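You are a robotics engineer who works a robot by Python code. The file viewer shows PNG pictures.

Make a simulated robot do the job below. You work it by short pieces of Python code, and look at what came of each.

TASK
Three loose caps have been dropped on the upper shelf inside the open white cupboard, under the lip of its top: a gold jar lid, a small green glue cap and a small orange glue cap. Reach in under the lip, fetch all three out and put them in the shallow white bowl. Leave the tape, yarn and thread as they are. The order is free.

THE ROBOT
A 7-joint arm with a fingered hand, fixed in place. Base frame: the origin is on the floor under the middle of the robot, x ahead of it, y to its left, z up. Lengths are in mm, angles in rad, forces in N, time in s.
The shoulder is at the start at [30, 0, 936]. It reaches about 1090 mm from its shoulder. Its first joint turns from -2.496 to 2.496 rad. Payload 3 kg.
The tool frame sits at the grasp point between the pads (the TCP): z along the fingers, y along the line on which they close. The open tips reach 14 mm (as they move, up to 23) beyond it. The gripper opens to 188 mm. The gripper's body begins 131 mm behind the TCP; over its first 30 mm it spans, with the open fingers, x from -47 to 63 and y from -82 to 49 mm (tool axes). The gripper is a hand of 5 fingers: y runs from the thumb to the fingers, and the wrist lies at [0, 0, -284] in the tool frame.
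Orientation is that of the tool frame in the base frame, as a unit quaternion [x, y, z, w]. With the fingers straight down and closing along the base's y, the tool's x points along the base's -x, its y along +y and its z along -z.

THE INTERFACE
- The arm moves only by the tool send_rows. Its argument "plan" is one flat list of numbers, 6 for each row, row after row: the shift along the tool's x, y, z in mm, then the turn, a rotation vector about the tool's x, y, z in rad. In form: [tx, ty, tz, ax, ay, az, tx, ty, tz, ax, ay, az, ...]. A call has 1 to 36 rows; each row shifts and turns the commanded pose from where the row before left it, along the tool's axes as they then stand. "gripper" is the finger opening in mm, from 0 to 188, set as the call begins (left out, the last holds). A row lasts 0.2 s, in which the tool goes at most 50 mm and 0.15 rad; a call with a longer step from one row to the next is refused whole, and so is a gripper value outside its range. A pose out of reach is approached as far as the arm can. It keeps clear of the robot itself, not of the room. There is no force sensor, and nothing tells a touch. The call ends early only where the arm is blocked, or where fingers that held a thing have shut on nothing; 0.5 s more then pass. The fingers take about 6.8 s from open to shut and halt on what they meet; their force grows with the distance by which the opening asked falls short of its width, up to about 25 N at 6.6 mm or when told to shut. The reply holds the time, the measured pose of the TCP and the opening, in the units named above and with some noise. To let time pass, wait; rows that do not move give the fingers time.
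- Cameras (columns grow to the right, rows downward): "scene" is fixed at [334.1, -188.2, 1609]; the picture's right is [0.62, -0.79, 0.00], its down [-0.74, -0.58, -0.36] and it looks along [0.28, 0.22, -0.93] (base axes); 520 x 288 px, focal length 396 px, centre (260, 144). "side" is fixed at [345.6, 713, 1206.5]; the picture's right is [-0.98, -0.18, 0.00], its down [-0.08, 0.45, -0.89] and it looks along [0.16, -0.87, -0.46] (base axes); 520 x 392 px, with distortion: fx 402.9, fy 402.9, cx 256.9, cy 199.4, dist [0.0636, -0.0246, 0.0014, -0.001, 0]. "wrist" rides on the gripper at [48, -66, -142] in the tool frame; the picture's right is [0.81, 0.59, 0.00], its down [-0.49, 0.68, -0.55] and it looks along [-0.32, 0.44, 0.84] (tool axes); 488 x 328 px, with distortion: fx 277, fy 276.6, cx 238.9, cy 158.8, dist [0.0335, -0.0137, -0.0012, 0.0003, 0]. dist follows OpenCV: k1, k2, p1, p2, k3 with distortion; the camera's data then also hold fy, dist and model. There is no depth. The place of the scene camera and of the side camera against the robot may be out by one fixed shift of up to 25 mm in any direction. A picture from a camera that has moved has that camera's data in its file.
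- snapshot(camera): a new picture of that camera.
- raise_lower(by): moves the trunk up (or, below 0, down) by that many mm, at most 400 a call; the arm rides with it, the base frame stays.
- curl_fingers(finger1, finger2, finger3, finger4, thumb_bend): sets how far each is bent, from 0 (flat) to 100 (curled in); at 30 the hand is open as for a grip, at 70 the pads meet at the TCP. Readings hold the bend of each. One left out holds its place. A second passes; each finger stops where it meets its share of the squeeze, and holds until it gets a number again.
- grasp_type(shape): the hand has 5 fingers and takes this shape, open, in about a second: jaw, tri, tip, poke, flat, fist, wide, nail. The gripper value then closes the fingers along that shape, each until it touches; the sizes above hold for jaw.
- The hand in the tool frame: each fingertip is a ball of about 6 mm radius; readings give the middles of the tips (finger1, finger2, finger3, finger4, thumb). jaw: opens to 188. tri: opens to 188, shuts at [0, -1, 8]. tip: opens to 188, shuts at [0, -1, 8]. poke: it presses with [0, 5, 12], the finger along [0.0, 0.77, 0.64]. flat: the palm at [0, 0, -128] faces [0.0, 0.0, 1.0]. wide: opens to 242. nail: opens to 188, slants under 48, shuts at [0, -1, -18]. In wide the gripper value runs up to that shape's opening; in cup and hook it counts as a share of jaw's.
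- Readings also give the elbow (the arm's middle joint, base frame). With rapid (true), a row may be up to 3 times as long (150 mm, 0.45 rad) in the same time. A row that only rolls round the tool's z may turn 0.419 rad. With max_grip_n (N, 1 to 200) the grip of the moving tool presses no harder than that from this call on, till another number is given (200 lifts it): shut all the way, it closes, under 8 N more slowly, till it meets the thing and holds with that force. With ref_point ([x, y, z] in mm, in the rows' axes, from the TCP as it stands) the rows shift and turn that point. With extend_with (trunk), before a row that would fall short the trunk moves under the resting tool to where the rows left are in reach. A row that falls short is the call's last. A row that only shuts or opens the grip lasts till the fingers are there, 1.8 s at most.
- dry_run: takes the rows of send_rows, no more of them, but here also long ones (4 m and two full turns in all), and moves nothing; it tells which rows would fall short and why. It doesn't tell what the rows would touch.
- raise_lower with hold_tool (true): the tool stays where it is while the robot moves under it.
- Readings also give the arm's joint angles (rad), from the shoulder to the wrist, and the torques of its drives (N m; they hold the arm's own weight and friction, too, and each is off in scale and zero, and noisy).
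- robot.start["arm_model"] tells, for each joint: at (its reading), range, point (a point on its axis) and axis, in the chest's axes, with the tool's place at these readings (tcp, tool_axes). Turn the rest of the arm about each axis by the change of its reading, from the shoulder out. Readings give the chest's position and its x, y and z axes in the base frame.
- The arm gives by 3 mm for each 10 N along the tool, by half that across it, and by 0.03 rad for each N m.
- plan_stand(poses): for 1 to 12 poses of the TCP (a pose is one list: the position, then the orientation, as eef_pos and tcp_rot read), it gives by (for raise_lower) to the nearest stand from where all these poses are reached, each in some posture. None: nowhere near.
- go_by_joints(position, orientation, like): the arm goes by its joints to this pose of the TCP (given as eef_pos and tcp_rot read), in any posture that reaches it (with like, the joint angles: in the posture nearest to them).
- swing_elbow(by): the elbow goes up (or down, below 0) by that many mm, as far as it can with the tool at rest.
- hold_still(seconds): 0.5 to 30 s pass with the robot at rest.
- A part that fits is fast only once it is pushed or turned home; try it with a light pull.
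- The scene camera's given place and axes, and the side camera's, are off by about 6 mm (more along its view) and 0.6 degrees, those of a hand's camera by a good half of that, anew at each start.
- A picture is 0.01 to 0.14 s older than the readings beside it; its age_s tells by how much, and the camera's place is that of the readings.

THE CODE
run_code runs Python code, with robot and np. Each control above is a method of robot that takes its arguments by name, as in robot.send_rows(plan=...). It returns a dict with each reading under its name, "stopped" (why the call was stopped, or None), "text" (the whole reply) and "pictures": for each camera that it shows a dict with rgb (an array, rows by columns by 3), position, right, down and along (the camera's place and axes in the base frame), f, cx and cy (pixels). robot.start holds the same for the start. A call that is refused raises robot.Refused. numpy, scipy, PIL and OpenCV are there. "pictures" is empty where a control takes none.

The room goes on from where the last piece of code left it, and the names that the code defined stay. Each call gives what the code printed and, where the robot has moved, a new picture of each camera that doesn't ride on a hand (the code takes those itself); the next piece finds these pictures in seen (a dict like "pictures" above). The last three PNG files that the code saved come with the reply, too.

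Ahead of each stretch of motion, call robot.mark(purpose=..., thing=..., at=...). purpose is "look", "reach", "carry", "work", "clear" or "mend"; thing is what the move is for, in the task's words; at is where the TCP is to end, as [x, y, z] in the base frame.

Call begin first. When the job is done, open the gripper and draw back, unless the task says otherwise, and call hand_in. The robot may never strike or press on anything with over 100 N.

Request:
begin()

```text
The code runs in /workdir/runs/start0.
time: 0.0
eef_pos: [467.2, 224.4, 1084.8]
tcp_rot: [0.0, 1.0, -0.001, -0.001]
width: 188.2
shape: jaw
bend: [30.0, 30.0, 30.0, 30.0, 30.0]
fingertips: [[95.4, -30.6, 7.4], [58.6, 81.6, 8.2], [-58.1, 80.6, 8.6], [-95.5, -30.5, 8.3], [-0.7, -100.0, 8.0]]
joint angles: [-0.405, 0.209, -0.038, 0.143, 0.066, 0.646, -1.096]
joint torques: [2.12, -13.1, 1.25, -2.71, -0.04, -0.14, -0.11]
elbow: [285.6, 131.0, 1389.2]
trunk travel left (down, up): [-44.0, 446.0]
chest position: [-0.1, 0.4, 1020.6]
chest axes: [[1.0, -0.0002, 0.0], [0.0002, 1.0, 0.0], [0.0, 0.0, 1.0]]
at 0 s; pictures: scene, side
```

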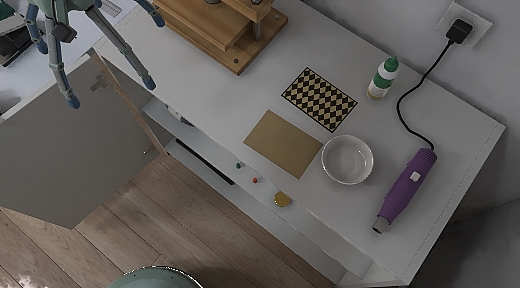

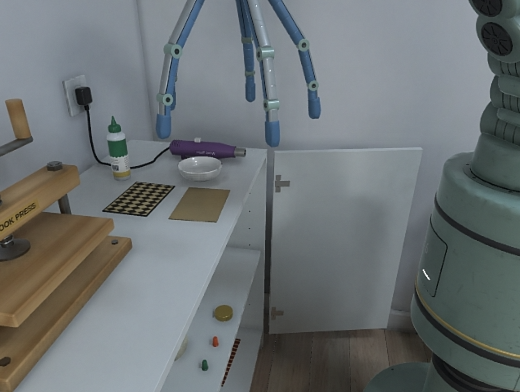

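```python
import numpy as np, cv2
from PIL import Image
s=robot.start
for k,v in s.items():
    if k not in('pictures',): print(k, v)
for k,p in s['pictures'].items():
    print(k,{a:b for a,b in p.items() if a!='rgb'})
def save(p,name,sc=3,crop=None):
    im=p['rgb'] if isinstance(p,dict) else p
    if crop: im=im[crop[1]:crop[3],crop[0]:crop[2]]
    Image.fromarray(im).resize((int(im.shape[1]*sc),int(im.shape[0]*sc)),Image.BICUBIC).save(name)
save(s['pictures']['scene'],'a.png');save(s['pictures']['side'],'b.png')
w=robot.snapshot(camera='wrist')
print(w['text'])
save(w['pictures']['wrist'],'c.png')
```

```text
stopped None
text time: 0.0
eef_pos: [467.2, 224.4, 1084.8]
tcp_rot: [0.0, 1.0, -0.001, -0.001]
width: 188.2
shape: jaw
bend: [30.0, 30.0, 30.0, 30.0, 30.0]
fingertips: [[95.4, -30.6, 7.4], [58.6, 81.6, 8.2], [-58.1, 80.6, 8.6], [-95.5, -30.5, 8.3], [-0.7, -100.0, 8.0]]
joint angles: [-0.405, 0.209, -0.038, 0.143, 0.066, 0.646, -1.096]
joint torques: [2.12, -13.1, 1.25, -2.71, -0.04, -0.14, -0.11]
elbow: [285.6, 131.0, 1389.2]
trunk travel left (down, up): [-44.0, 446.0]
chest position: [-0.1, 0.4, 1020.6]
chest axes: [[1.0, -0.0002, 0.0], [0.0002, 1.0, 0.0], [0.0, 0.0, 1.0]]
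time 0.0
eef_pos [467.2, 224.4, 1084.8]
tcp_rot [0.0, 1.0, -0.001, -0.001]
width 188.2
shape jaw
bend [30.0, 30.0, 30.0, 30.0, 30.0]
fingertips [[95.4, -30.6, 7.4], [58.6, 81.6, 8.2], [-58.1, 80.6, 8.6], [-95.5, -30.5, 8.3], [-0.7, -100.0, 8.0]]
joint angles [-0.405, 0.209, -0.038, 0.143, 0.066, 0.646, -1.096]
joint torques [2.12, -13.1, 1.25, -2.71, -0.04, -0.14, -0.11]
elbow [285.6, 131.0, 1389.2]
trunk travel left (down, up) [-44.0, 446.0]
chest position [-0.1, 0.4, 1020.6]
chest axes [[1.0, -0.0002, 0.0], [0.0002, 1.0, 0.0], [0.0, 0.0, 1.0]]
arm_model {'at': [-0.40474, 0.21014, -0.03875, 0.14277, 0.0672, 0.64612, -1.09607], 'range': [[-2.46091, 2.46091], [-0.41888, 0.64577], [-0.62832, 0.62832], [-0.29671, 0.64577], [-2.86234, 2.86234], [-0.68068, 0.68068], [-3.00197, 3.00197]], 'point': [[30.0, 0.0, -85.0], [64.3, 14.7, 114.6], [129.1, 45.0, 212.5], [286.0, 132.0, 370.9], [336.3, 157.8, 392.7], [467.4, 225.2, 347.8], [467.4, 225.1, 287.8]], 'axis': [[0.0, 0.0, -1.0], [-1.1812, 2.7577, 0.0], [1.4852, 0.6361, -1.1788], [-1.7382, 3.5939, -0.2506], [0.8301, 0.4265, 0.3591], [-1.3711, 2.6684, 0.0], [-0.0002, -0.0001, -1.0]], 'slides': [False, False, False, False, False, False, False], 'tcp': [467.4, 225.1, 64.0], 'tool_axes': [[-1.0, 0.0001, 0.0002], [0.0001, 1.0, -0.0001], [-0.0002, -0.0001, -1.0]]}
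scene {'position': array([ 334.1, -188.2, 1609. ]), 'right': array([ 0.6171, -0.7869,  0.    ]), 'down': array([-0.7355, -0.5768, -0.3555]), 'along': array([ 0.2798,  0.2194, -0.9347]), 'f': 395.6, 'cx': 260.0, 'cy': 144.0, 'age_s': 0.103}
wrist {'position': array([ 419.1,  158.3, 1228.1]), 'right': array([-8.091e-01,  5.875e-01, -5.000e-04]), 'down': array([0.4922, 0.6784, 0.5454]), 'along': array([ 0.3208,  0.4411, -0.8382]), 'f': 277.0, 'cx': 238.9, 'cy': 158.8, 'fy': 276.6, 'dist': array([ 0.0335, -0.0137, -0.0012,  0.0003,  0.    ]), 'model': 'radial', 'age_s': 0.026}
side {'position': array([ 345.6,  713. , 1206.5]), 'right': array([-0.9831, -0.1828,  0.    ]), 'down': array([-0.0837,  0.45  , -0.8891]), 'along': array([ 0.1626, -0.8741, -0.4578]), 'f': 402.9, 'cx': 256.9, 'cy': 199.4, 'fy': 402.9, 'dist': array([ 0.0636, -0.0246,  0.0014, -0.001 ,  0.    ]), 'model': 'radial', 'age_s': 0.071}
taken
at 0 s; pictures: a.png, b.png, c.png
```

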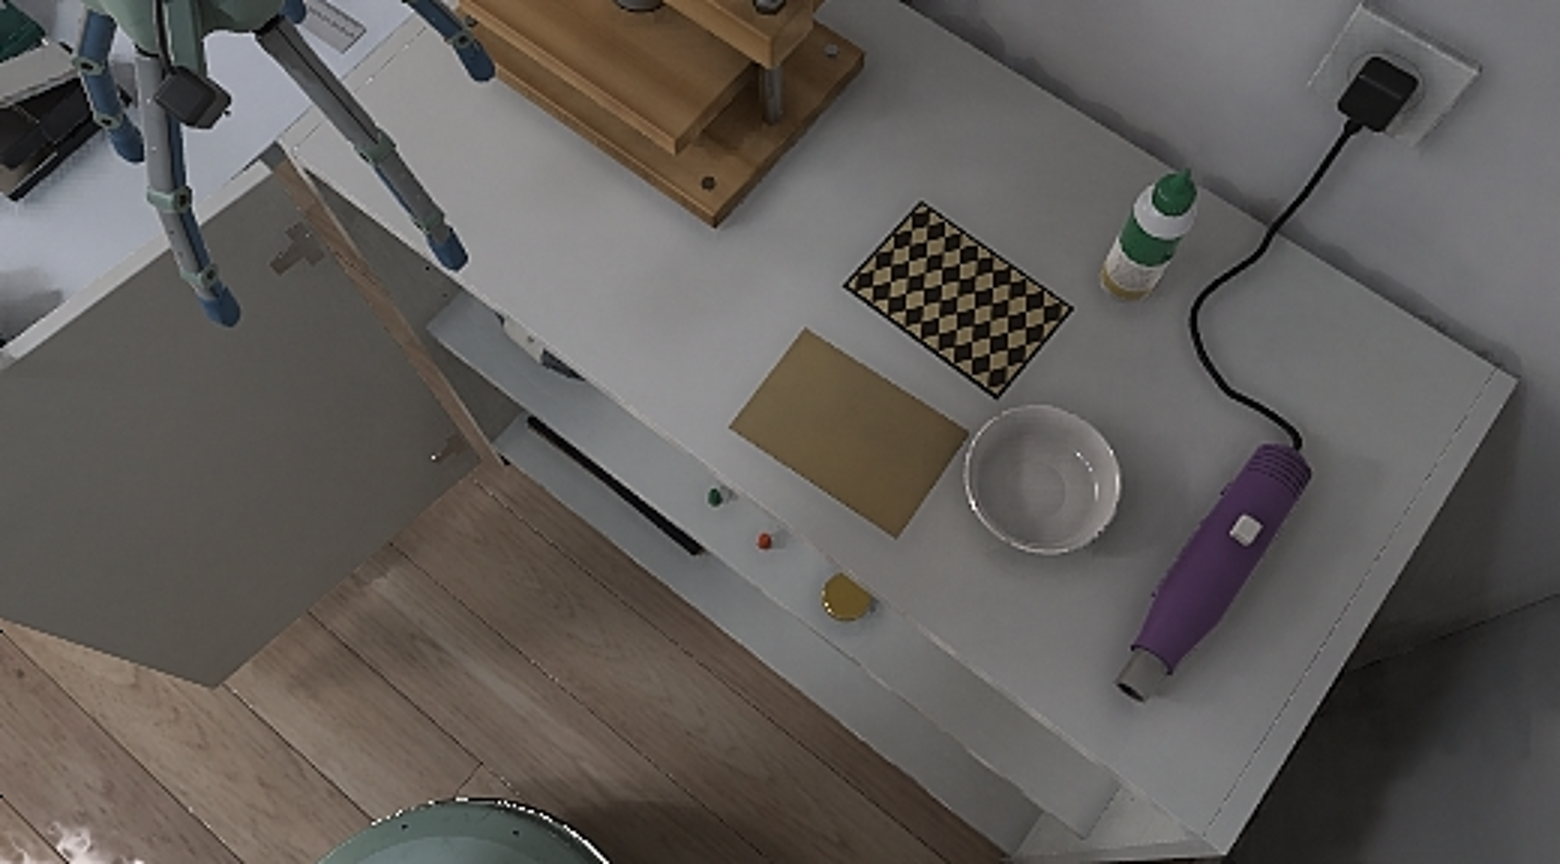

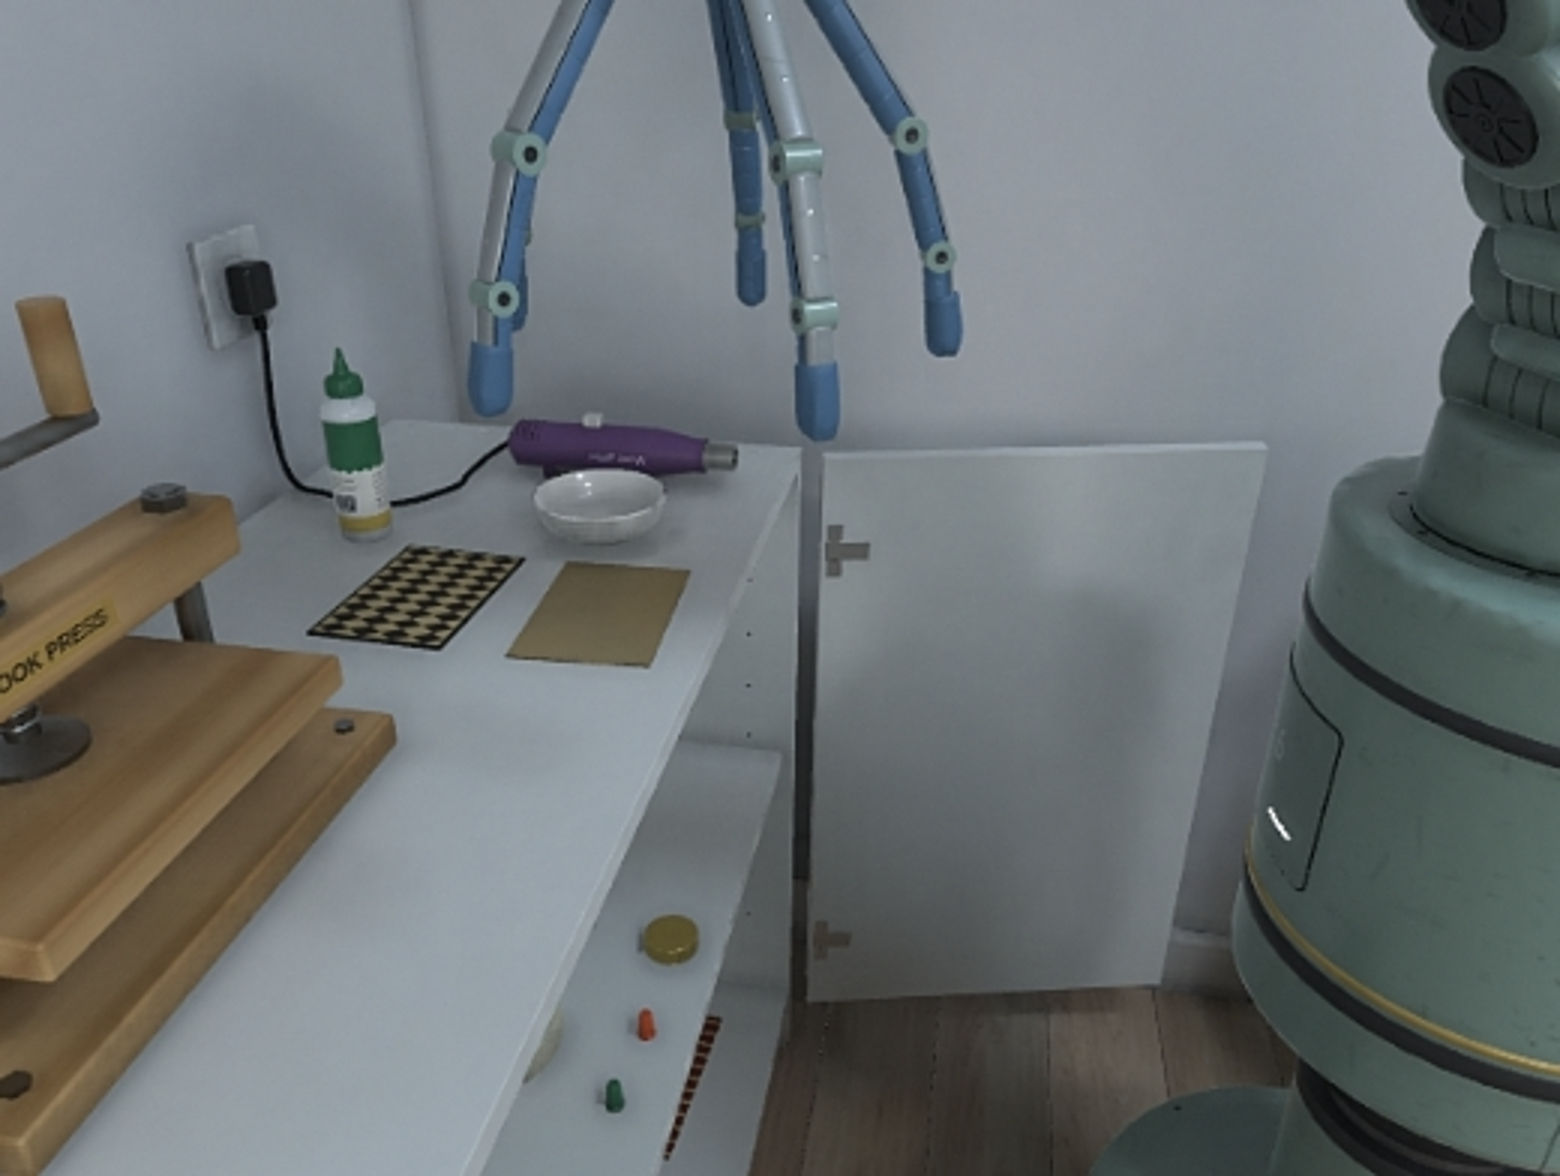

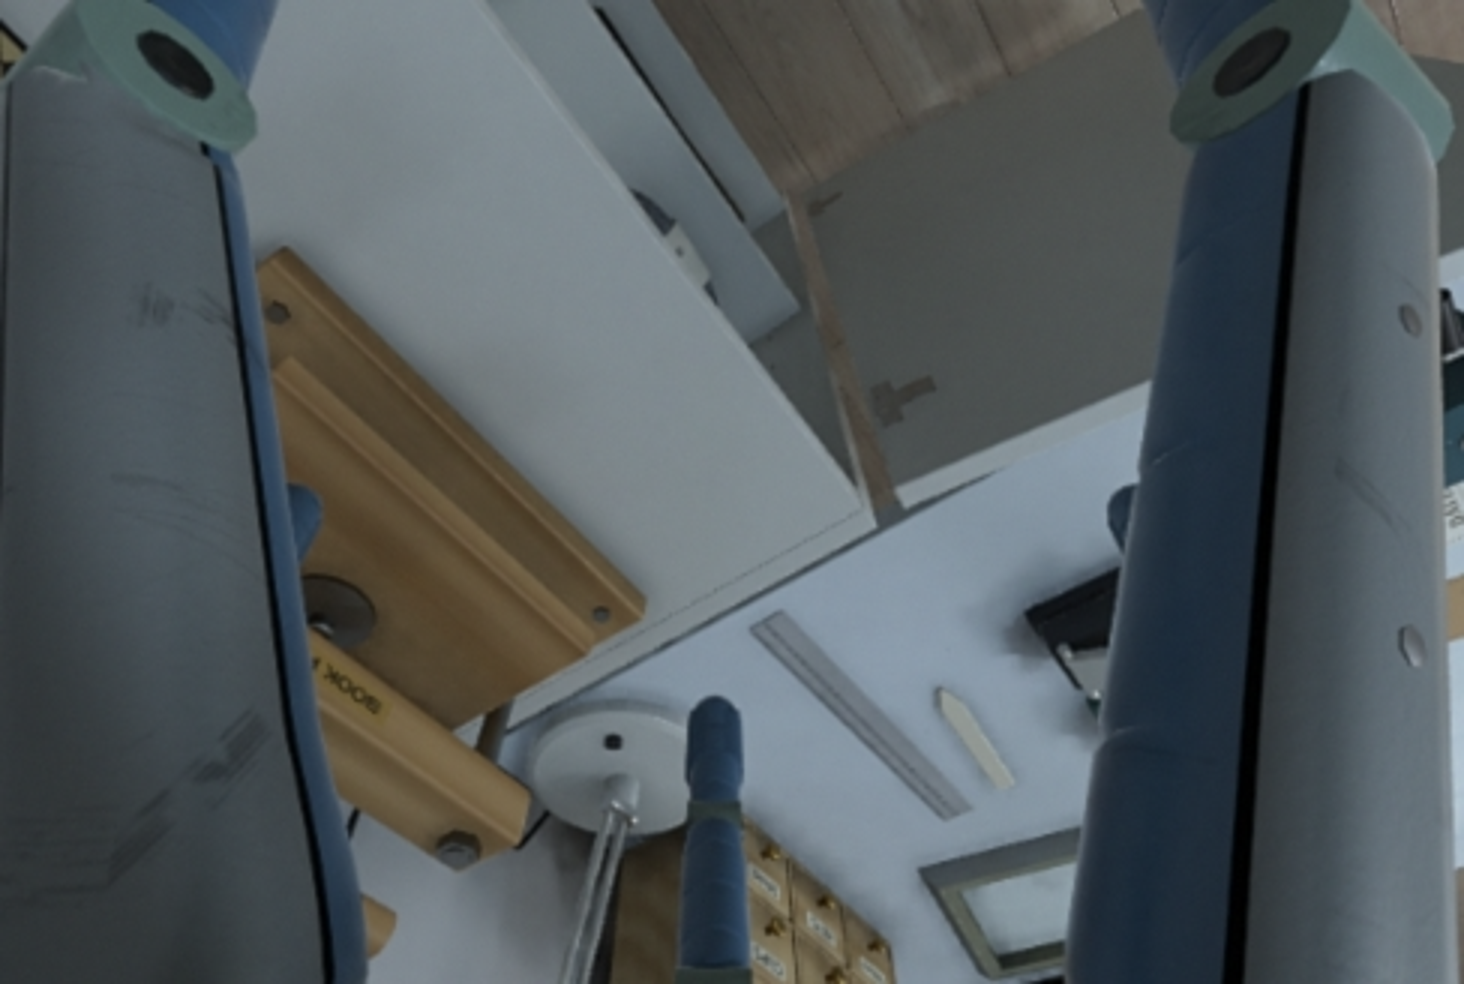

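```python
from scipy.spatial.transform import Rotation as Rot
P0=s['pictures']
def ray(p,u,v):
    K=np.array([[p['f'],0,p['cx']],[0,p.get('fy',p['f']),p['cy']],[0,0,1]])
    d=p.get('dist',np.zeros(5))
    x=cv2.undistortPoints(np.array([[[u,v]]],float),K,np.array(d,float))[0,0]
    r=np.array(p['right'])*x[0]+np.array(p['down'])*x[1]+np.array(p['along'])
    return np.array(p['position'],float),r/np.linalg.norm(r)
def proj(p,X):
    X=np.atleast_2d(np.array(X,float))-p['position']
    c=np.stack([X@p['right'],X@p['down'],X@p['along']],1)
    K=np.array([[p['f'],0,p['cx']],[0,p.get('fy',p['f']),p['cy']],[0,0,1]])
    uv,_=cv2.projectPoints(c,np.zeros(3),np.zeros(3),K,np.array(p.get('dist',np.zeros(5)),float))
    return uv[:,0]
def tri(*rs):
    A=np.zeros((3,3));b=np.zeros(3)
    for o,d in rs:
        M=np.eye(3)-np.outer(d,d);A+=M;b+=M@o
    X=np.linalg.solve(A,b)
    return X,[float(np.linalg.norm(np.cross(X-o,d))) for o,d in rs]
def onz(p,u,v,z):
    o,d=ray(p,u,v);return o+d*(z-o[2])/d[2]
def b3(u,v): return (u+.5)/3-.5,(v+.5)/3-.5
np.set_printoptions(precision=1,suppress=True)
pairs={'green':((714,497),(614,1096)),'orange':((765,541),(646,1025)),'lid top':((846,596),(670,933)),
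'bowl rim':((1043,478),(599,493)),'card1':((729,427),(650,666)),'card2':((897,538),(690,570)),'card3':((806,328),(506,657)),'card4':((969,433),(568,562)),
'chk1':((844,286),(442,649)),'chk2':((998,398),(525,558)),'chk3':((1074,308),(410,545)),'chk4':((922,201),(307,633)),
'top corner R':((1224,855),(801,448)),'shelf corner R':((1087,838),(781,753)),'press':((708,183),(344,725)),'glue tip':((1187,171),(338,349))}
for k,(a,b) in pairs.items():
    print(k,*tri(ray(P0['scene'],*b3(*a)),ray(P0['side'],*b3(*b))))
R0=Rot.from_quat(s['tcp_rot'])
tips=R0.apply(s['fingertips'])+s['eef_pos']
for c in('scene','side','wrist'): print(c,(proj(P0[c],tips)+.5)*3-.5)
for k,(a,b) in {'press':((708,183),(277,311)),'top corner L':((279,138),(876,527)),'shelf corner L':((427,326),(800,309))}.items():
    print(k,*tri(ray(P0['scene'],*b3(*a)),ray(P0['wrist'],*b3(*b))))
save(P0['scene'],'a.png',12,(220,140,320,220));save(P0['side'],'b.png',12,(165,290,265,392))
```

```text
green [582.8  94.7 448.8] [0.9811750816259079, 0.9811750816259227]
orange [578.1  24.5 449.4] [1.2301601482962476, 1.230160148296425]
lid top [583.3 -74.3 455.1] [0.21876083609980967, 0.2187608361000296]
bowl rim [ 653.5 -168.6  829.2] [0.16745094913342495, 0.16745094913348874]
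card1 [556.5  35.9 793.8] [1.6444832532380782, 1.6444832532382012]
card2 [ 564.9 -111.3  794.6] [1.0461095843383341, 1.0461095843383013]
card3 [656.1  40.7 793.2] [1.2056906443113522, 1.2056906443111222]
card4 [ 662.  -105.9  795.5] [0.685327891644084, 0.6853278916440064]
chk1 [702.4  39.4 793.9] [1.0043179686371528, 1.0043179686372146]
chk2 [ 698.  -106.9  795.4] [0.7857075850043597, 0.7857075850045186]
chk3 [ 795.4 -110.5  796.6] [0.08237588898734792, 0.08237588898747887]
chk4 [802.   36.5 794.6] [0.13617902904806048, 0.1361790290481797]
top corner R [ 524.6 -403.2  792.8] [0.7754683583889737, 0.7754683583888334]
shelf corner R [ 541.1 -388.1  438.7] [1.229734452068704, 1.2297344520686468]
press [699.8 170.6 816.4] [0.07797432536419395, 0.07797432536394308]
glue tip [ 838.4 -128.2  949.2] [0.7076629581352651, 0.707662958135275]
scene [[224.1 314.2]
 [131.9 148. ]
 [295.3   9.4]
 [487.6  66.9]
 [459.5 256.8]]
side [[933.9 314.8]
 [807.2 391.9]
 [493.3 374.3]
 [508.8 297.7]
 [745.8 272.4]]
wrist [[1113.3  -65.3]
 [1140.8  531.9]
 [ 719.   730. ]
 [ 296.   530.5]
 [ 324.2  -62.6]]
press [686.4 158.2 841.4] [1.9716237366948643, 1.971623736694618]
top corner L [518.9 455.2 825.6] [1.730507044384374, 1.7305070443844723]
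shelf corner L [531.8 439.  491.1] [2.998239519609901, 2.998239519609843]
at 0 s; pictures: a.png, b.png
```

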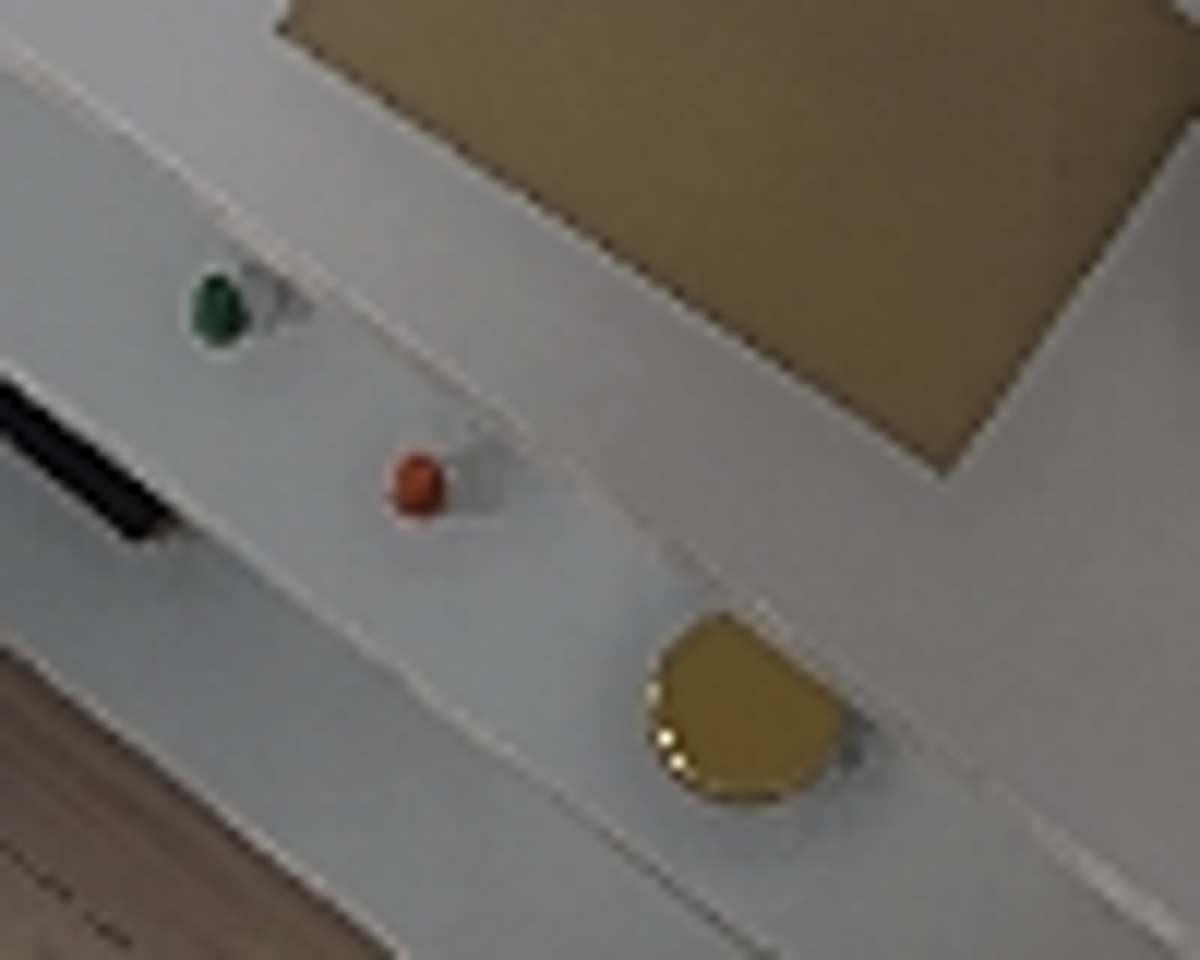

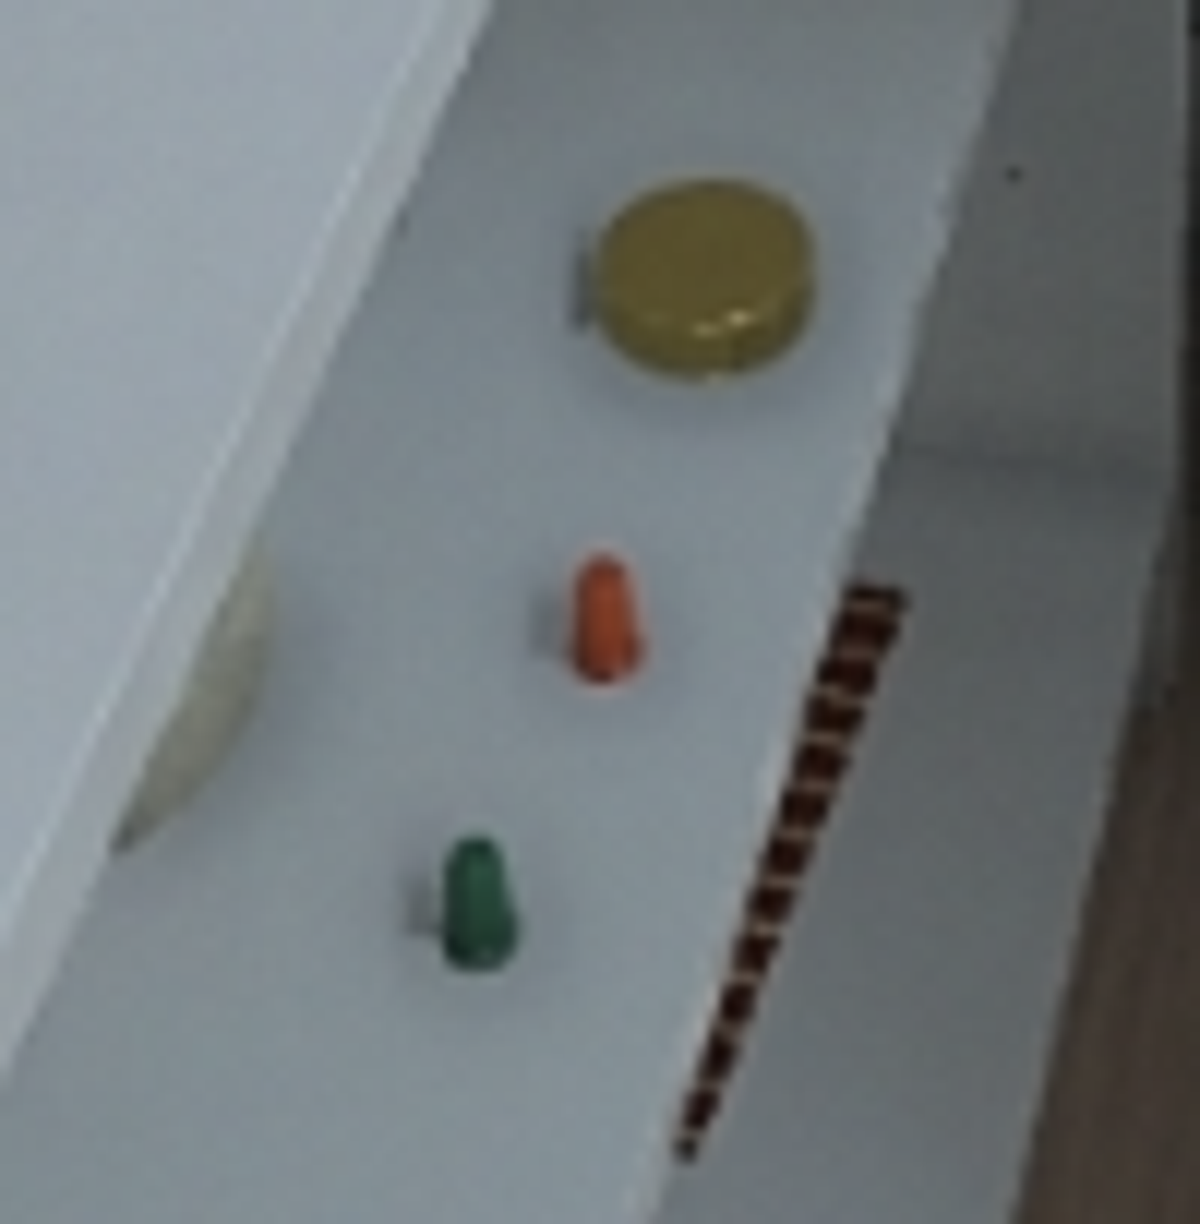

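```python
from scipy.optimize import least_squares
am=s['arm_model']
def fk(q,chest=1020.6,par=(60.6,121.,57.,284.)):
    d,L1,L2,L3=par
    R=Rot.from_rotvec([0,0,-q[0]]).as_matrix();p=np.array([30,0,chest]);pts=[p.copy()]
    Ry=lambda a:Rot.from_rotvec([0,a,0]).as_matrix();Rx=lambda a:Rot.from_rotvec([a,0,0]).as_matrix();Rz=lambda a:Rot.from_rotvec([0,0,a]).as_matrix()
    for M,l in [(Ry(q[1]),d)]*3+[(Rx(q[2]),d),(Rx(q[2]),L1)]+[(Ry(q[3]),d)]*3+[(Rz(q[4]),L2),(Ry(q[5]),d),(Ry(q[5]),d),(Ry(q[5]),60),(Rz(q[6]),L3-60)]:
        R=R@M;p=p+R[:,2]*l;pts.append(p.copy())
    return np.array(pts),R
pts,R=fk(am['at'],0)
print(pts,'\n',np.array(am['point']),am['tcp']);print(np.round(R,3).tolist())
print([np.linalg.norm(a) for a in am['axis']])
# body radius
for uv in [(1236,930),(1330,500),(1280,700)]:
    o,d=ray(P0['side'],*b3(*uv));t=-(o[:2]@d[:2])/(d[:2]@d[:2]);X=o+t*d;print(X,np.linalg.norm(X[:2]))
# doors
print(onz(P0['side'],*b3(1266,443),793),onz(P0['side'],*b3(824,453),793),onz(P0['scene'],*b3(0,355),793),onz(P0['scene'],*b3(270,168),793))
for uv in [(450,272),(600,390),(900,612),(1150,798)]: print(onz(P0['scene'],*b3(*uv),794))
for uv in [(964,480),(1122,480),(1043,404),(1043,554)]: print(onz(P0['scene'],*b3(*uv),829))
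```

```text
[[ 30.    0.    0. ]
 [ 41.6   5.   59.3]
 [ 64.3  14.7 114.6]
 [ 97.2  28.8 163.5]
 [129.1  45.  212.5]
 [190.8  81.6 309.9]
 [227.7 102.5 353.1]
 [270.  125.5 389.9]
 [316.8 150.2 419.5]
 [360.8 173.4 447.3]
 [414.  201.3 439. ]
 [452.1 221.1 396.3]
 [459.8 224.9 336.9]
 [488.2 238.8 115.1]] 
 [[ 30.    0.  -85. ]
 [ 64.3  14.7 114.6]
 [129.1  45.  212.5]
 [286.  132.  370.9]
 [336.3 157.8 392.7]
 [467.4 225.2 347.8]
 [467.4 225.1 287.8]] [467.4, 225.1, 64.0]
[[0.013, -0.992, 0.127], [-0.998, -0.005, 0.062], [-0.061, -0.128, -0.99]]
[np.float64(1.0), np.float64(3.0000237882390195), np.float64(2.0000029224978646), np.float64(4.00003210112119), np.float64(0.9999605342212261), np.float64(3.000045627986348), np.float64(1.0000000249999996)]
[132.7 -37.6 569.3] 137.93879023450464
[134.3 -37.8 915.5] 139.56074041888164
[136.9 -38.  769.8] 142.07661631862078
[  74.8 -497.   793. ] [ 499.3 -392.3  793. ] [264.3 505.9 793. ] [504.2 467.2 793. ]
[524.8 287.2 794. ]
[521.8 130.4 794. ]
[ 524.4 -144.1  794. ]
[ 525.7 -346.4  794. ]
[ 618.4 -126.4  829. ]
[ 685.9 -212.5  829. ]
[ 699.7 -137.8  829. ]
[ 608.1 -198.7  829. ]
at 0 s; pictures: none, as the robot has not moved
```

```python
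Ry=lambda a:np.array([[np.cos(a),0,np.sin(a)],[0,1,0],[-np.sin(a),0,np.cos(a)]])
Rx=lambda a:np.array([[1,0,0],[0,np.cos(a),-np.sin(a)],[0,np.sin(a),np.cos(a)]])
Rz=lambda a:np.array([[np.cos(a),-np.sin(a),0],[np.sin(a),np.cos(a),0],[0,0,1]])
PAR=[60.6,60.6,60.6,60.6,60.6]
def fk(q,chest=1020.6,par=None):
    d,L1,d4,L2,d6=PAR if par is None else par
    R=Rz(-q[0]);p=np.array([30,0,chest]);pts=[p.copy()]
    for M,l in [(Ry(q[1]),d)]*3+[(Rx(q[2]),d),(Rx(q[2]),L1)]+[(Ry(q[3]),d4)]*4+[(Rz(q[4]),L2),(Ry(q[5]),d6),(Ry(q[5]),d6),(Ry(q[5]),60),(Rz(q[6]+np.pi/2),223.8)]:
        R=R@M;p=p+R[:,2]*l;pts.append(p.copy())
    return np.array(pts),R
idx=[2,4,8,9,12,13]
r=least_squares(lambda x:(fk(am['at'],0,x)[0][idx]-np.array(am['point'])[1:]).ravel(),PAR);print(r.x,r.fun);PAR=list(r.x)
pts,R=fk(am['at'],0);print(pts[-1],np.round(R,3).tolist())
lo,hi=np.array(am['range']).T
def ik(p,Rt,chest,q0):
    f=lambda q:(lambda a:np.r_[a[0][-1]-p,300*Rot.from_matrix(a[1]@Rt.T).as_rotvec(),3*q[2],0.3*(q-q0)])(fk(q,chest))
    r=least_squares(f,np.clip(q0,lo+1e-4,hi-1e-4),bounds=(lo,hi));return r.x,np.linalg.norm(r.fun[:6])
RD=np.diag([-1.,1,-1])
def ori(tilt,yaw=0,roll=0,spin=0):
    return Rz(np.radians(yaw))@Rx(np.radians(roll))@Ry(-np.radians(tilt))@RD@Rz(np.radians(spin))
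def lipd(pts,edge=(520,790)):
    P=np.concatenate([np.linspace(a,b,10) for a,b in zip(pts[:-1],pts[1:])])
    return min(np.hypot(P[:,0]-edge[0],P[:,2]-z).min() for z in (edge[1]-10,edge[1]+15))
for chest in(977,1020,1060,1100):
  for t in (15,20,25,30,35):
    q,e=ik(np.array([582,-74,462]),ori(t),chest,np.array([0,.5,0,.4,0,-.2,-1.57]))
    pts,_=fk(q,chest);print(chest,t,np.round(q,2).tolist(),round(e,1),round(lipd(pts)),pts[8],pts[12])
```

```text
[60.6 60.9 60.5 56.4 60.6] [ 0.1  0.   0.  -0.   0.  -0.   0.1 -0.1  0.   0.  -0.  -0.   0.  -0.1
 -0.  -0.   0.   0. ]
[467.3 225.1  64. ] [[-1.0, 0.0, -0.0], [0.0, 1.0, -0.0], [0.0, -0.0, -1.0]]
977 15 [0.18, 0.52, -0.02, 0.31, 0.42, 0.03, -2.13] 0.0 23 [433.5 -65.3 961.9] [508.6 -74.  736.1]
977 20 [0.18, 0.51, -0.01, 0.34, -0.43, -0.05, -1.3] 0.0 49 [425.7 -67.6 959.1] [484.9 -74.  728.7]
977 25 [0.18, 0.51, -0.0, 0.37, -0.23, -0.11, -1.51] 0.0 74 [417.7 -70.7 952.2] [462.1 -74.  719.2]
977 30 [0.19, 0.52, 0.0, 0.4, -0.19, -0.18, -1.57] 0.0 100 [409.5 -74.1 941.4] [440.1 -74.  707.8]
977 35 [0.21, 0.53, 0.0, 0.41, -0.18, -0.24, -1.6] 0.0 125 [400.9 -77.9 927.3] [419.2 -74.  694.5]
1020 15 [0.2, 0.57, -0.03, 0.27, 0.29, 0.03, -2.0] 0.0 24 [430.9 -66.4 961.1] [508.5 -74.  736.1]
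1020 20 [0.19, 0.56, -0.02, 0.3, -0.42, -0.04, -1.3] 0.0 49 [423.4 -68.3 958.6] [484.9 -74.  728.7]
1020 25 [0.18, 0.56, -0.0, 0.33, -0.24, -0.11, -1.5] 0.0 75 [415.2 -70.3 951.8] [462.1 -74.  719.2]
1020 30 [0.19, 0.57, 0.0, 0.35, -0.2, -0.17, -1.56] 0.0 100 [406.3 -73.5 941.2] [440.1 -74.  707.8]
1020 35 [0.21, 0.58, 0.0, 0.37, -0.19, -0.23, -1.6] 0.0 125 [396.7 -76.9 927.2] [419.2 -74.  694.5]
1060 15 [0.19, 0.62, -0.02, 0.22, 0.19, 0.05, -1.91] 0.0 24 [424.7 -65.7 958.7] [508.5 -74.  736.1]
1060 20 [0.23, 0.61, -0.04, 0.26, -0.41, -0.03, -1.32] 0.0 50 [416.7 -70.4 956.8] [484.9 -74.  728.7]
1060 25 [0.19, 0.61, -0.0, 0.29, -0.26, -0.09, -1.48] 0.0 75 [409.  -69.5 950.6] [462.1 -74.  719.2]
1060 30 [0.19, 0.62, -0.0, 0.31, -0.21, -0.16, -1.55] 0.0 101 [399.5 -72.2 940.4] [440.1 -74.  707.8]
1060 35 [0.21, 0.63, 0.0, 0.32, -0.2, -0.21, -1.58] 0.0 126 [388.9 -75.2 926.9] [419.2 -74.  694.5]
1100 15 [0.15, 0.65, 0.0, 0.21, 0.37, 0.04, -2.09] 17.1 30 [417.  -61.1 973.8] [497.6 -71.7 750. ]
1100 20 [0.16, 0.65, 0.0, 0.23, -0.67, -0.03, -1.05] 13.3 52 [409.8 -63.7 968.3] [478.8 -72.3 740.5]
1100 25 [0.17, 0.65, 0.0, 0.26, -0.29, -0.09, -1.45] 13.5 74 [402.1 -66.3 963. ] [458.5 -72.4 732.3]
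1100 30 [0.18, 0.65, 0.0, 0.28, -0.22, -0.14, -1.53] 17.6 95 [394.3 -68.8 958.3] [438.7 -72.3 726. ]
1100 35 [0.19, 0.65, 0.01, 0.3, -0.2, -0.2, -1.57] 25.0 114 [387.1 -71.2 954.5] [420.8 -72.  721.9]
at 0 s; pictures: none, as the robot has not moved
```

```python
for z in (1000,900,850,800,750,700,650,600,550,500):
    row=[]
    for x in (340,370,400,450,500):
        ok=[]
        for t in (-20,-10,0,5,10,15,20,25,30):
            q,e=ik(np.array([x,0,z]),ori(t),1020,np.array([0,.3,0,.5,0,.1,-1.57]))
            if e<1 and abs(q[2])<.02: ok.append(t)
        row.append((x,(min(ok),max(ok)) if ok else None))
    print(z,row)
save(P0['side'],'a.png',7,(145,0,335,155));save(P0['scene'],'b.png',8,(10,0,180,115))
```

```text
1000 [(340, (-20, 25)), (370, (-20, 25)), (400, (-20, 30)), (450, (-20, 30)), (500, (-10, 30))]
900 [(340, (-20, 10)), (370, (-20, 15)), (400, (-20, 20)), (450, (-20, 25)), (500, (-20, 30))]
850 [(340, (-20, 5)), (370, (-20, 10)), (400, (-20, 15)), (450, (-20, 25)), (500, (-20, 30))]
800 [(340, (-20, 5)), (370, (-20, 10)), (400, (-20, 15)), (450, (-20, 20)), (500, (-20, 30))]
750 [(340, (-20, 5)), (370, (-20, 10)), (400, (-20, 15)), (450, (-20, 20)), (500, (-20, 30))]
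700 [(340, (-20, 5)), (370, (-20, 10)), (400, (-20, 15)), (450, (-20, 25)), (500, (-20, 30))]
650 [(340, (-20, 5)), (370, (-20, 10)), (400, (-20, 15)), (450, (-20, 25)), (500, (-20, 30))]
600 [(340, (-20, 10)), (370, (-20, 15)), (400, (-20, 20)), (450, (-20, 30)), (500, (-20, 30))]
550 [(340, (-20, 15)), (370, (-20, 25)), (400, (-20, 30)), (450, (-20, 30)), (500, (-20, 30))]
500 [(340, (-20, 30)), (370, (-20, 30)), (400, (-20, 30)), (450, (-20, 30)), (500, (-20, 30))]
at 0 s; pictures: a.png, b.png
```

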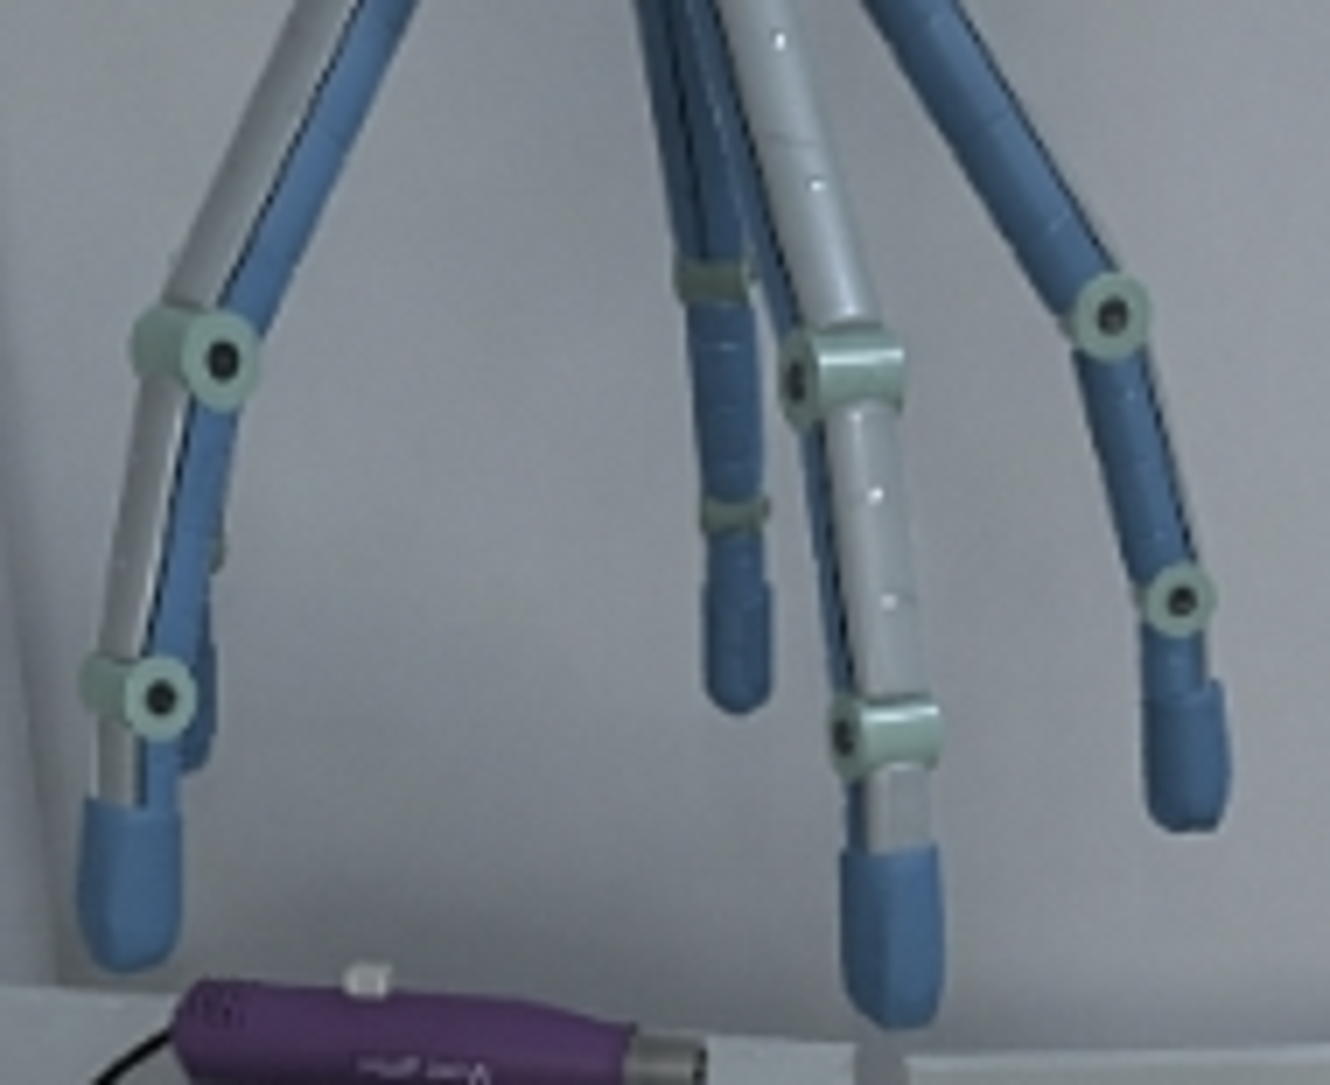

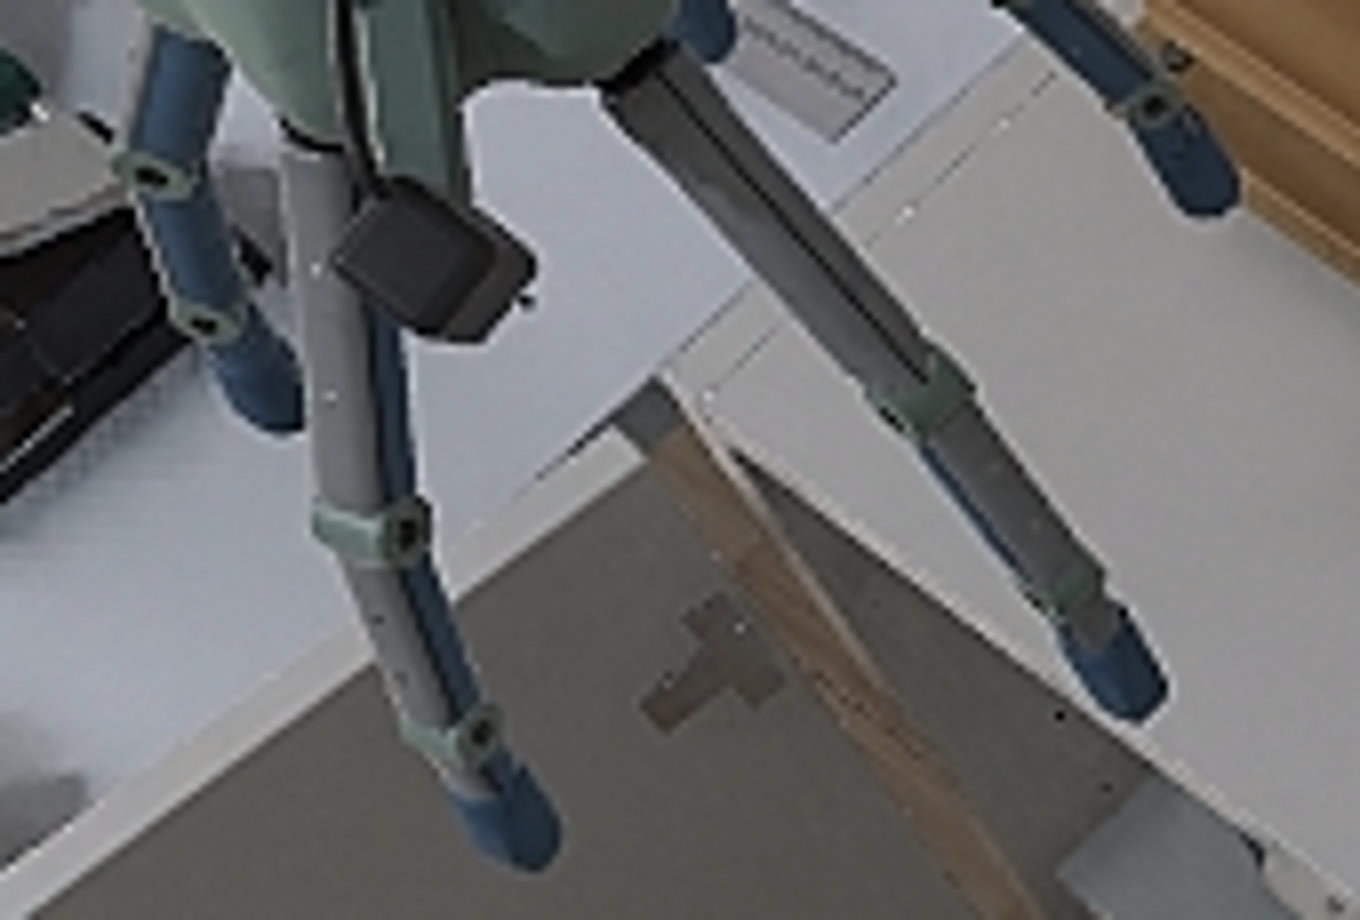

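```python
from scipy.interpolate import PchipInterpolator, CubicSpline
CMD=dict(w=np.array([467.4,225.1,1084.6,0,0,0,0.]))
def pose(w): return np.array(w[:3]),ori(*w[3:])
def path(ws,v=40.,vr=0.12,acc=12.,vend=None,start=None):
    W=np.array([CMD['w'] if start is None else start]+[list(w)+[0]*(7-len(w)) for w in ws],float)
    def dist(a,b): return max(np.linalg.norm(a[:3]-b[:3]),Rot.from_matrix(ori(*a[3:]).T@ori(*b[3:])).magnitude()*v/vr,1e-6)
    t=np.r_[0,np.cumsum([dist(a,b) for a,b in zip(W[:-1],W[1:])])]
    sp=PchipInterpolator(t,W);tt=np.linspace(0,t[-1],300);D=sp(tt)
    sl=np.r_[0,np.cumsum([dist(a,b) for a,b in zip(D[:-1],D[1:])])];L=sl[-1]
    dec=acc if vend is None else vend
    sm=(sl[1:]+sl[:-1])/2
    vel=np.minimum(v,np.minimum(np.sqrt(2*acc*sm),np.sqrt(2*dec*(L-sm))))
    T=np.r_[0,np.cumsum(np.diff(sl)/vel)];n=max(1,int(np.ceil(T[-1])))
    return sp(np.interp(np.linspace(0,T[-1],n+1),T,tt))
def rows(Wp):
    out=[]
    for a,b in zip(Wp[:-1],Wp[1:]):
        pa,Ra=pose(a);pb,Rb=pose(b)
        out+=list(Ra.T@(pb-pa))+list(Rot.from_matrix(Ra.T@Rb).as_rotvec())
    return [float(x) for x in out]
LOG=[]
def report(r):
    p,Rm=pose(CMD['w'])
    print('stopped',r['stopped'],'pos',r['eef_pos'],'err',np.array(r['eef_pos'])-p,'roterr deg',np.degrees(Rot.from_matrix(Rot.from_quat(r['tcp_rot']).as_matrix()@Rm.T).as_rotvec()))
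    for k in('time','width','bend','fingertips','joint angles','joint torques','chest position'): print(' ',k,r.get(k))
def go(Wp,**kw):
    r=robot.send_rows(plan=rows(Wp),**kw);CMD['w']=Wp[-1].copy();LOG.append(r);report(r);return r
def check(Wp,q,chest=1020.6):
    for w in Wp:
        q,e=ik(*pose(w),chest,np.array(q));pts,_=fk(q,chest);print(w,np.round(q,2).tolist(),round(e,1),round(lipd(pts)))
W1=path([(405,95,985,3,-2),(382,-5,820,7,-5),(402,-38,680,13,-6),(455,-44,585,22,-6)])
print(len(W1)-1);check(W1,am['at'])
print(robot.dry_run(plan=rows(W1))['text'])
```

```text
19
[ 467.4  225.1 1084.6    0.     0.     0.     0. ] [-0.47, 0.21, -0.0, 0.14, 0.0, 0.65, -1.1] 0.0 285
[ 463.8  218.6 1081.2    0.1   -0.1    0.     0. ] [-0.47, 0.2, -0.0, 0.16, -0.0, 0.63, -1.1] 0.0 282
[ 455.4  203.2 1072.6    0.4   -0.3    0.     0. ] [-0.45, 0.17, 0.0, 0.21, -0.0, 0.6, -1.12] 0.0 275
[ 442.4  179.2 1057.6    0.9   -0.6    0.     0. ] [-0.42, 0.14, 0.0, 0.27, -0.01, 0.55, -1.15] 0.0 264
[ 427.5  150.  1036.4    1.5   -1.     0.     0. ] [-0.37, 0.1, 0.0, 0.33, -0.01, 0.49, -1.18] 0.0 249
[ 414.7  121.8 1012.3    2.2   -1.5    0.     0. ] [-0.32, 0.08, 0.0, 0.39, -0.02, 0.44, -1.22] 0.0 233
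[405.   95.1 985.1   3.   -2.    0.    0. ] [-0.26, 0.06, 0.0, 0.43, -0.02, 0.39, -1.27] 0.0 214
[397.9  70.4 955.4   3.7  -2.6   0.    0. ] [-0.21, 0.05, 0.0, 0.48, -0.02, 0.34, -1.31] 0.0 194
[391.7  47.9 923.8   4.4  -3.3   0.    0. ] [-0.15, 0.05, 0.0, 0.51, -0.02, 0.28, -1.35] 0.0 175
[386.7  27.4 890.7   5.2  -3.9   0.    0. ] [-0.09, 0.06, 0.0, 0.55, -0.03, 0.23, -1.39] 0.0 158
[383.3   9.5 855.9   6.   -4.5   0.    0. ] [-0.04, 0.08, 0.0, 0.58, -0.03, 0.17, -1.43] 0.0 146
[382.   -5.2 819.5   7.   -5.    0.    0. ] [0.0, 0.1, 0.0, 0.6, -0.04, 0.1, -1.45] 0.0 139
[384.  -17.  782.1   8.3  -5.4   0.    0. ] [0.04, 0.14, -0.0, 0.61, -0.05, 0.04, -1.46] 0.0 136
[388.9 -26.9 744.4   9.7  -5.7   0.    0. ] [0.07, 0.18, -0.01, 0.62, -0.05, -0.02, -1.48] 0.0 136
[396.  -34.5 706.5  11.5  -5.9   0.    0. ] [0.09, 0.22, -0.01, 0.62, -0.02, -0.07, -1.53] 0.0 136
[405.3 -39.1 668.6  13.8  -6.    0.    0. ] [0.1, 0.27, -0.0, 0.62, -0.0, -0.13, -1.56] 0.0 138
[421.7 -42.  633.3  16.7  -6.    0.    0. ] [0.11, 0.32, -0.0, 0.6, -0.0, -0.18, -1.57] 0.0 137
[438.6 -43.5 607.3  19.4  -6.    0.    0. ] [0.11, 0.36, -0.0, 0.59, -0.0, -0.21, -1.57] 0.0 135
[450.1 -44.  591.5  21.2  -6.    0.    0. ] [0.1, 0.38, 0.0, 0.58, 0.0, -0.23, -1.57] 0.0 133
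[455. -44. 585.  22.  -6.   0.   0.] [0.1, 0.39, 0.0, 0.57, 0.0, -0.23, -1.57] 0.0 133
every row is in reach
fingertips at the last pose, as now bent (base frame): [[367.0, -66.0, 542.0], [412.0, 42.0, 556.0], [521.0, 31.0, 600.0], [542.0, -84.0, 613.0], [447.0, -144.0, 578.0]]
at 0 s; pictures: scene, side
```

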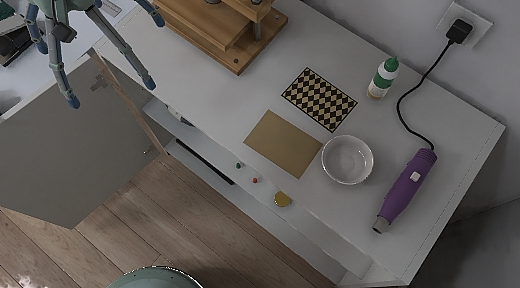

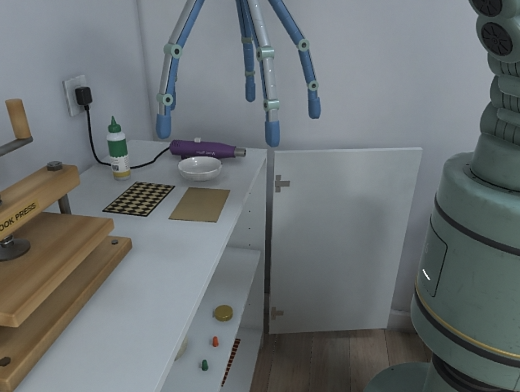

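```python
OBS=[]
def shots(n=4):
    o={}
    for c in('scene','side','wrist'):
        rs=[robot.snapshot(camera=c) for i in range(n)]
        ps=[r['pictures'][c] for r in rs];p=dict(ps[-1])
        p['rgb']=np.mean([q['rgb'] for q in ps],0).round().astype(np.uint8)
        for k in('position','right','down','along'): p[k]=np.mean([q[k] for q in ps],0)
        o[c]=p
    o['w']=CMD['w'].copy();o['r']=LOG[-1] if LOG else s
    OBS.append(o);return o
o=shots()
robot.mark(purpose='reach',thing='gold jar lid',at=[455,-44,585])
r=go(W1)
o=shots()
save(o['scene'],'a.png');save(o['side'],'b.png');save(o['wrist'],'c.png')
```

```text
stopped None pos [454.6, -43.6, 586.6] err [-0.4  0.4  1.6] roterr deg [ 0.  -0.1 -0.1]
  time 4.5
  width 188.2
  bend [30.0, 30.0, 30.0, 30.0, 30.0]
  fingertips [[95.4, -30.6, 7.4], [58.6, 81.6, 8.2], [-58.1, 80.6, 8.6], [-95.5, -30.5, 8.3], [-0.7, -100.0, 8.0]]
  joint angles [0.129, 0.379, -0.122, 0.578, -0.033, -0.232, -1.321]
  joint torques [2.52, -11.9, 0.57, 1.67, 0.19, -0.64, -0.07]
  chest position [-0.4, -0.5, 1010.6]
at 4 s; pictures: scene, side, a.png, b.png, c.png
```

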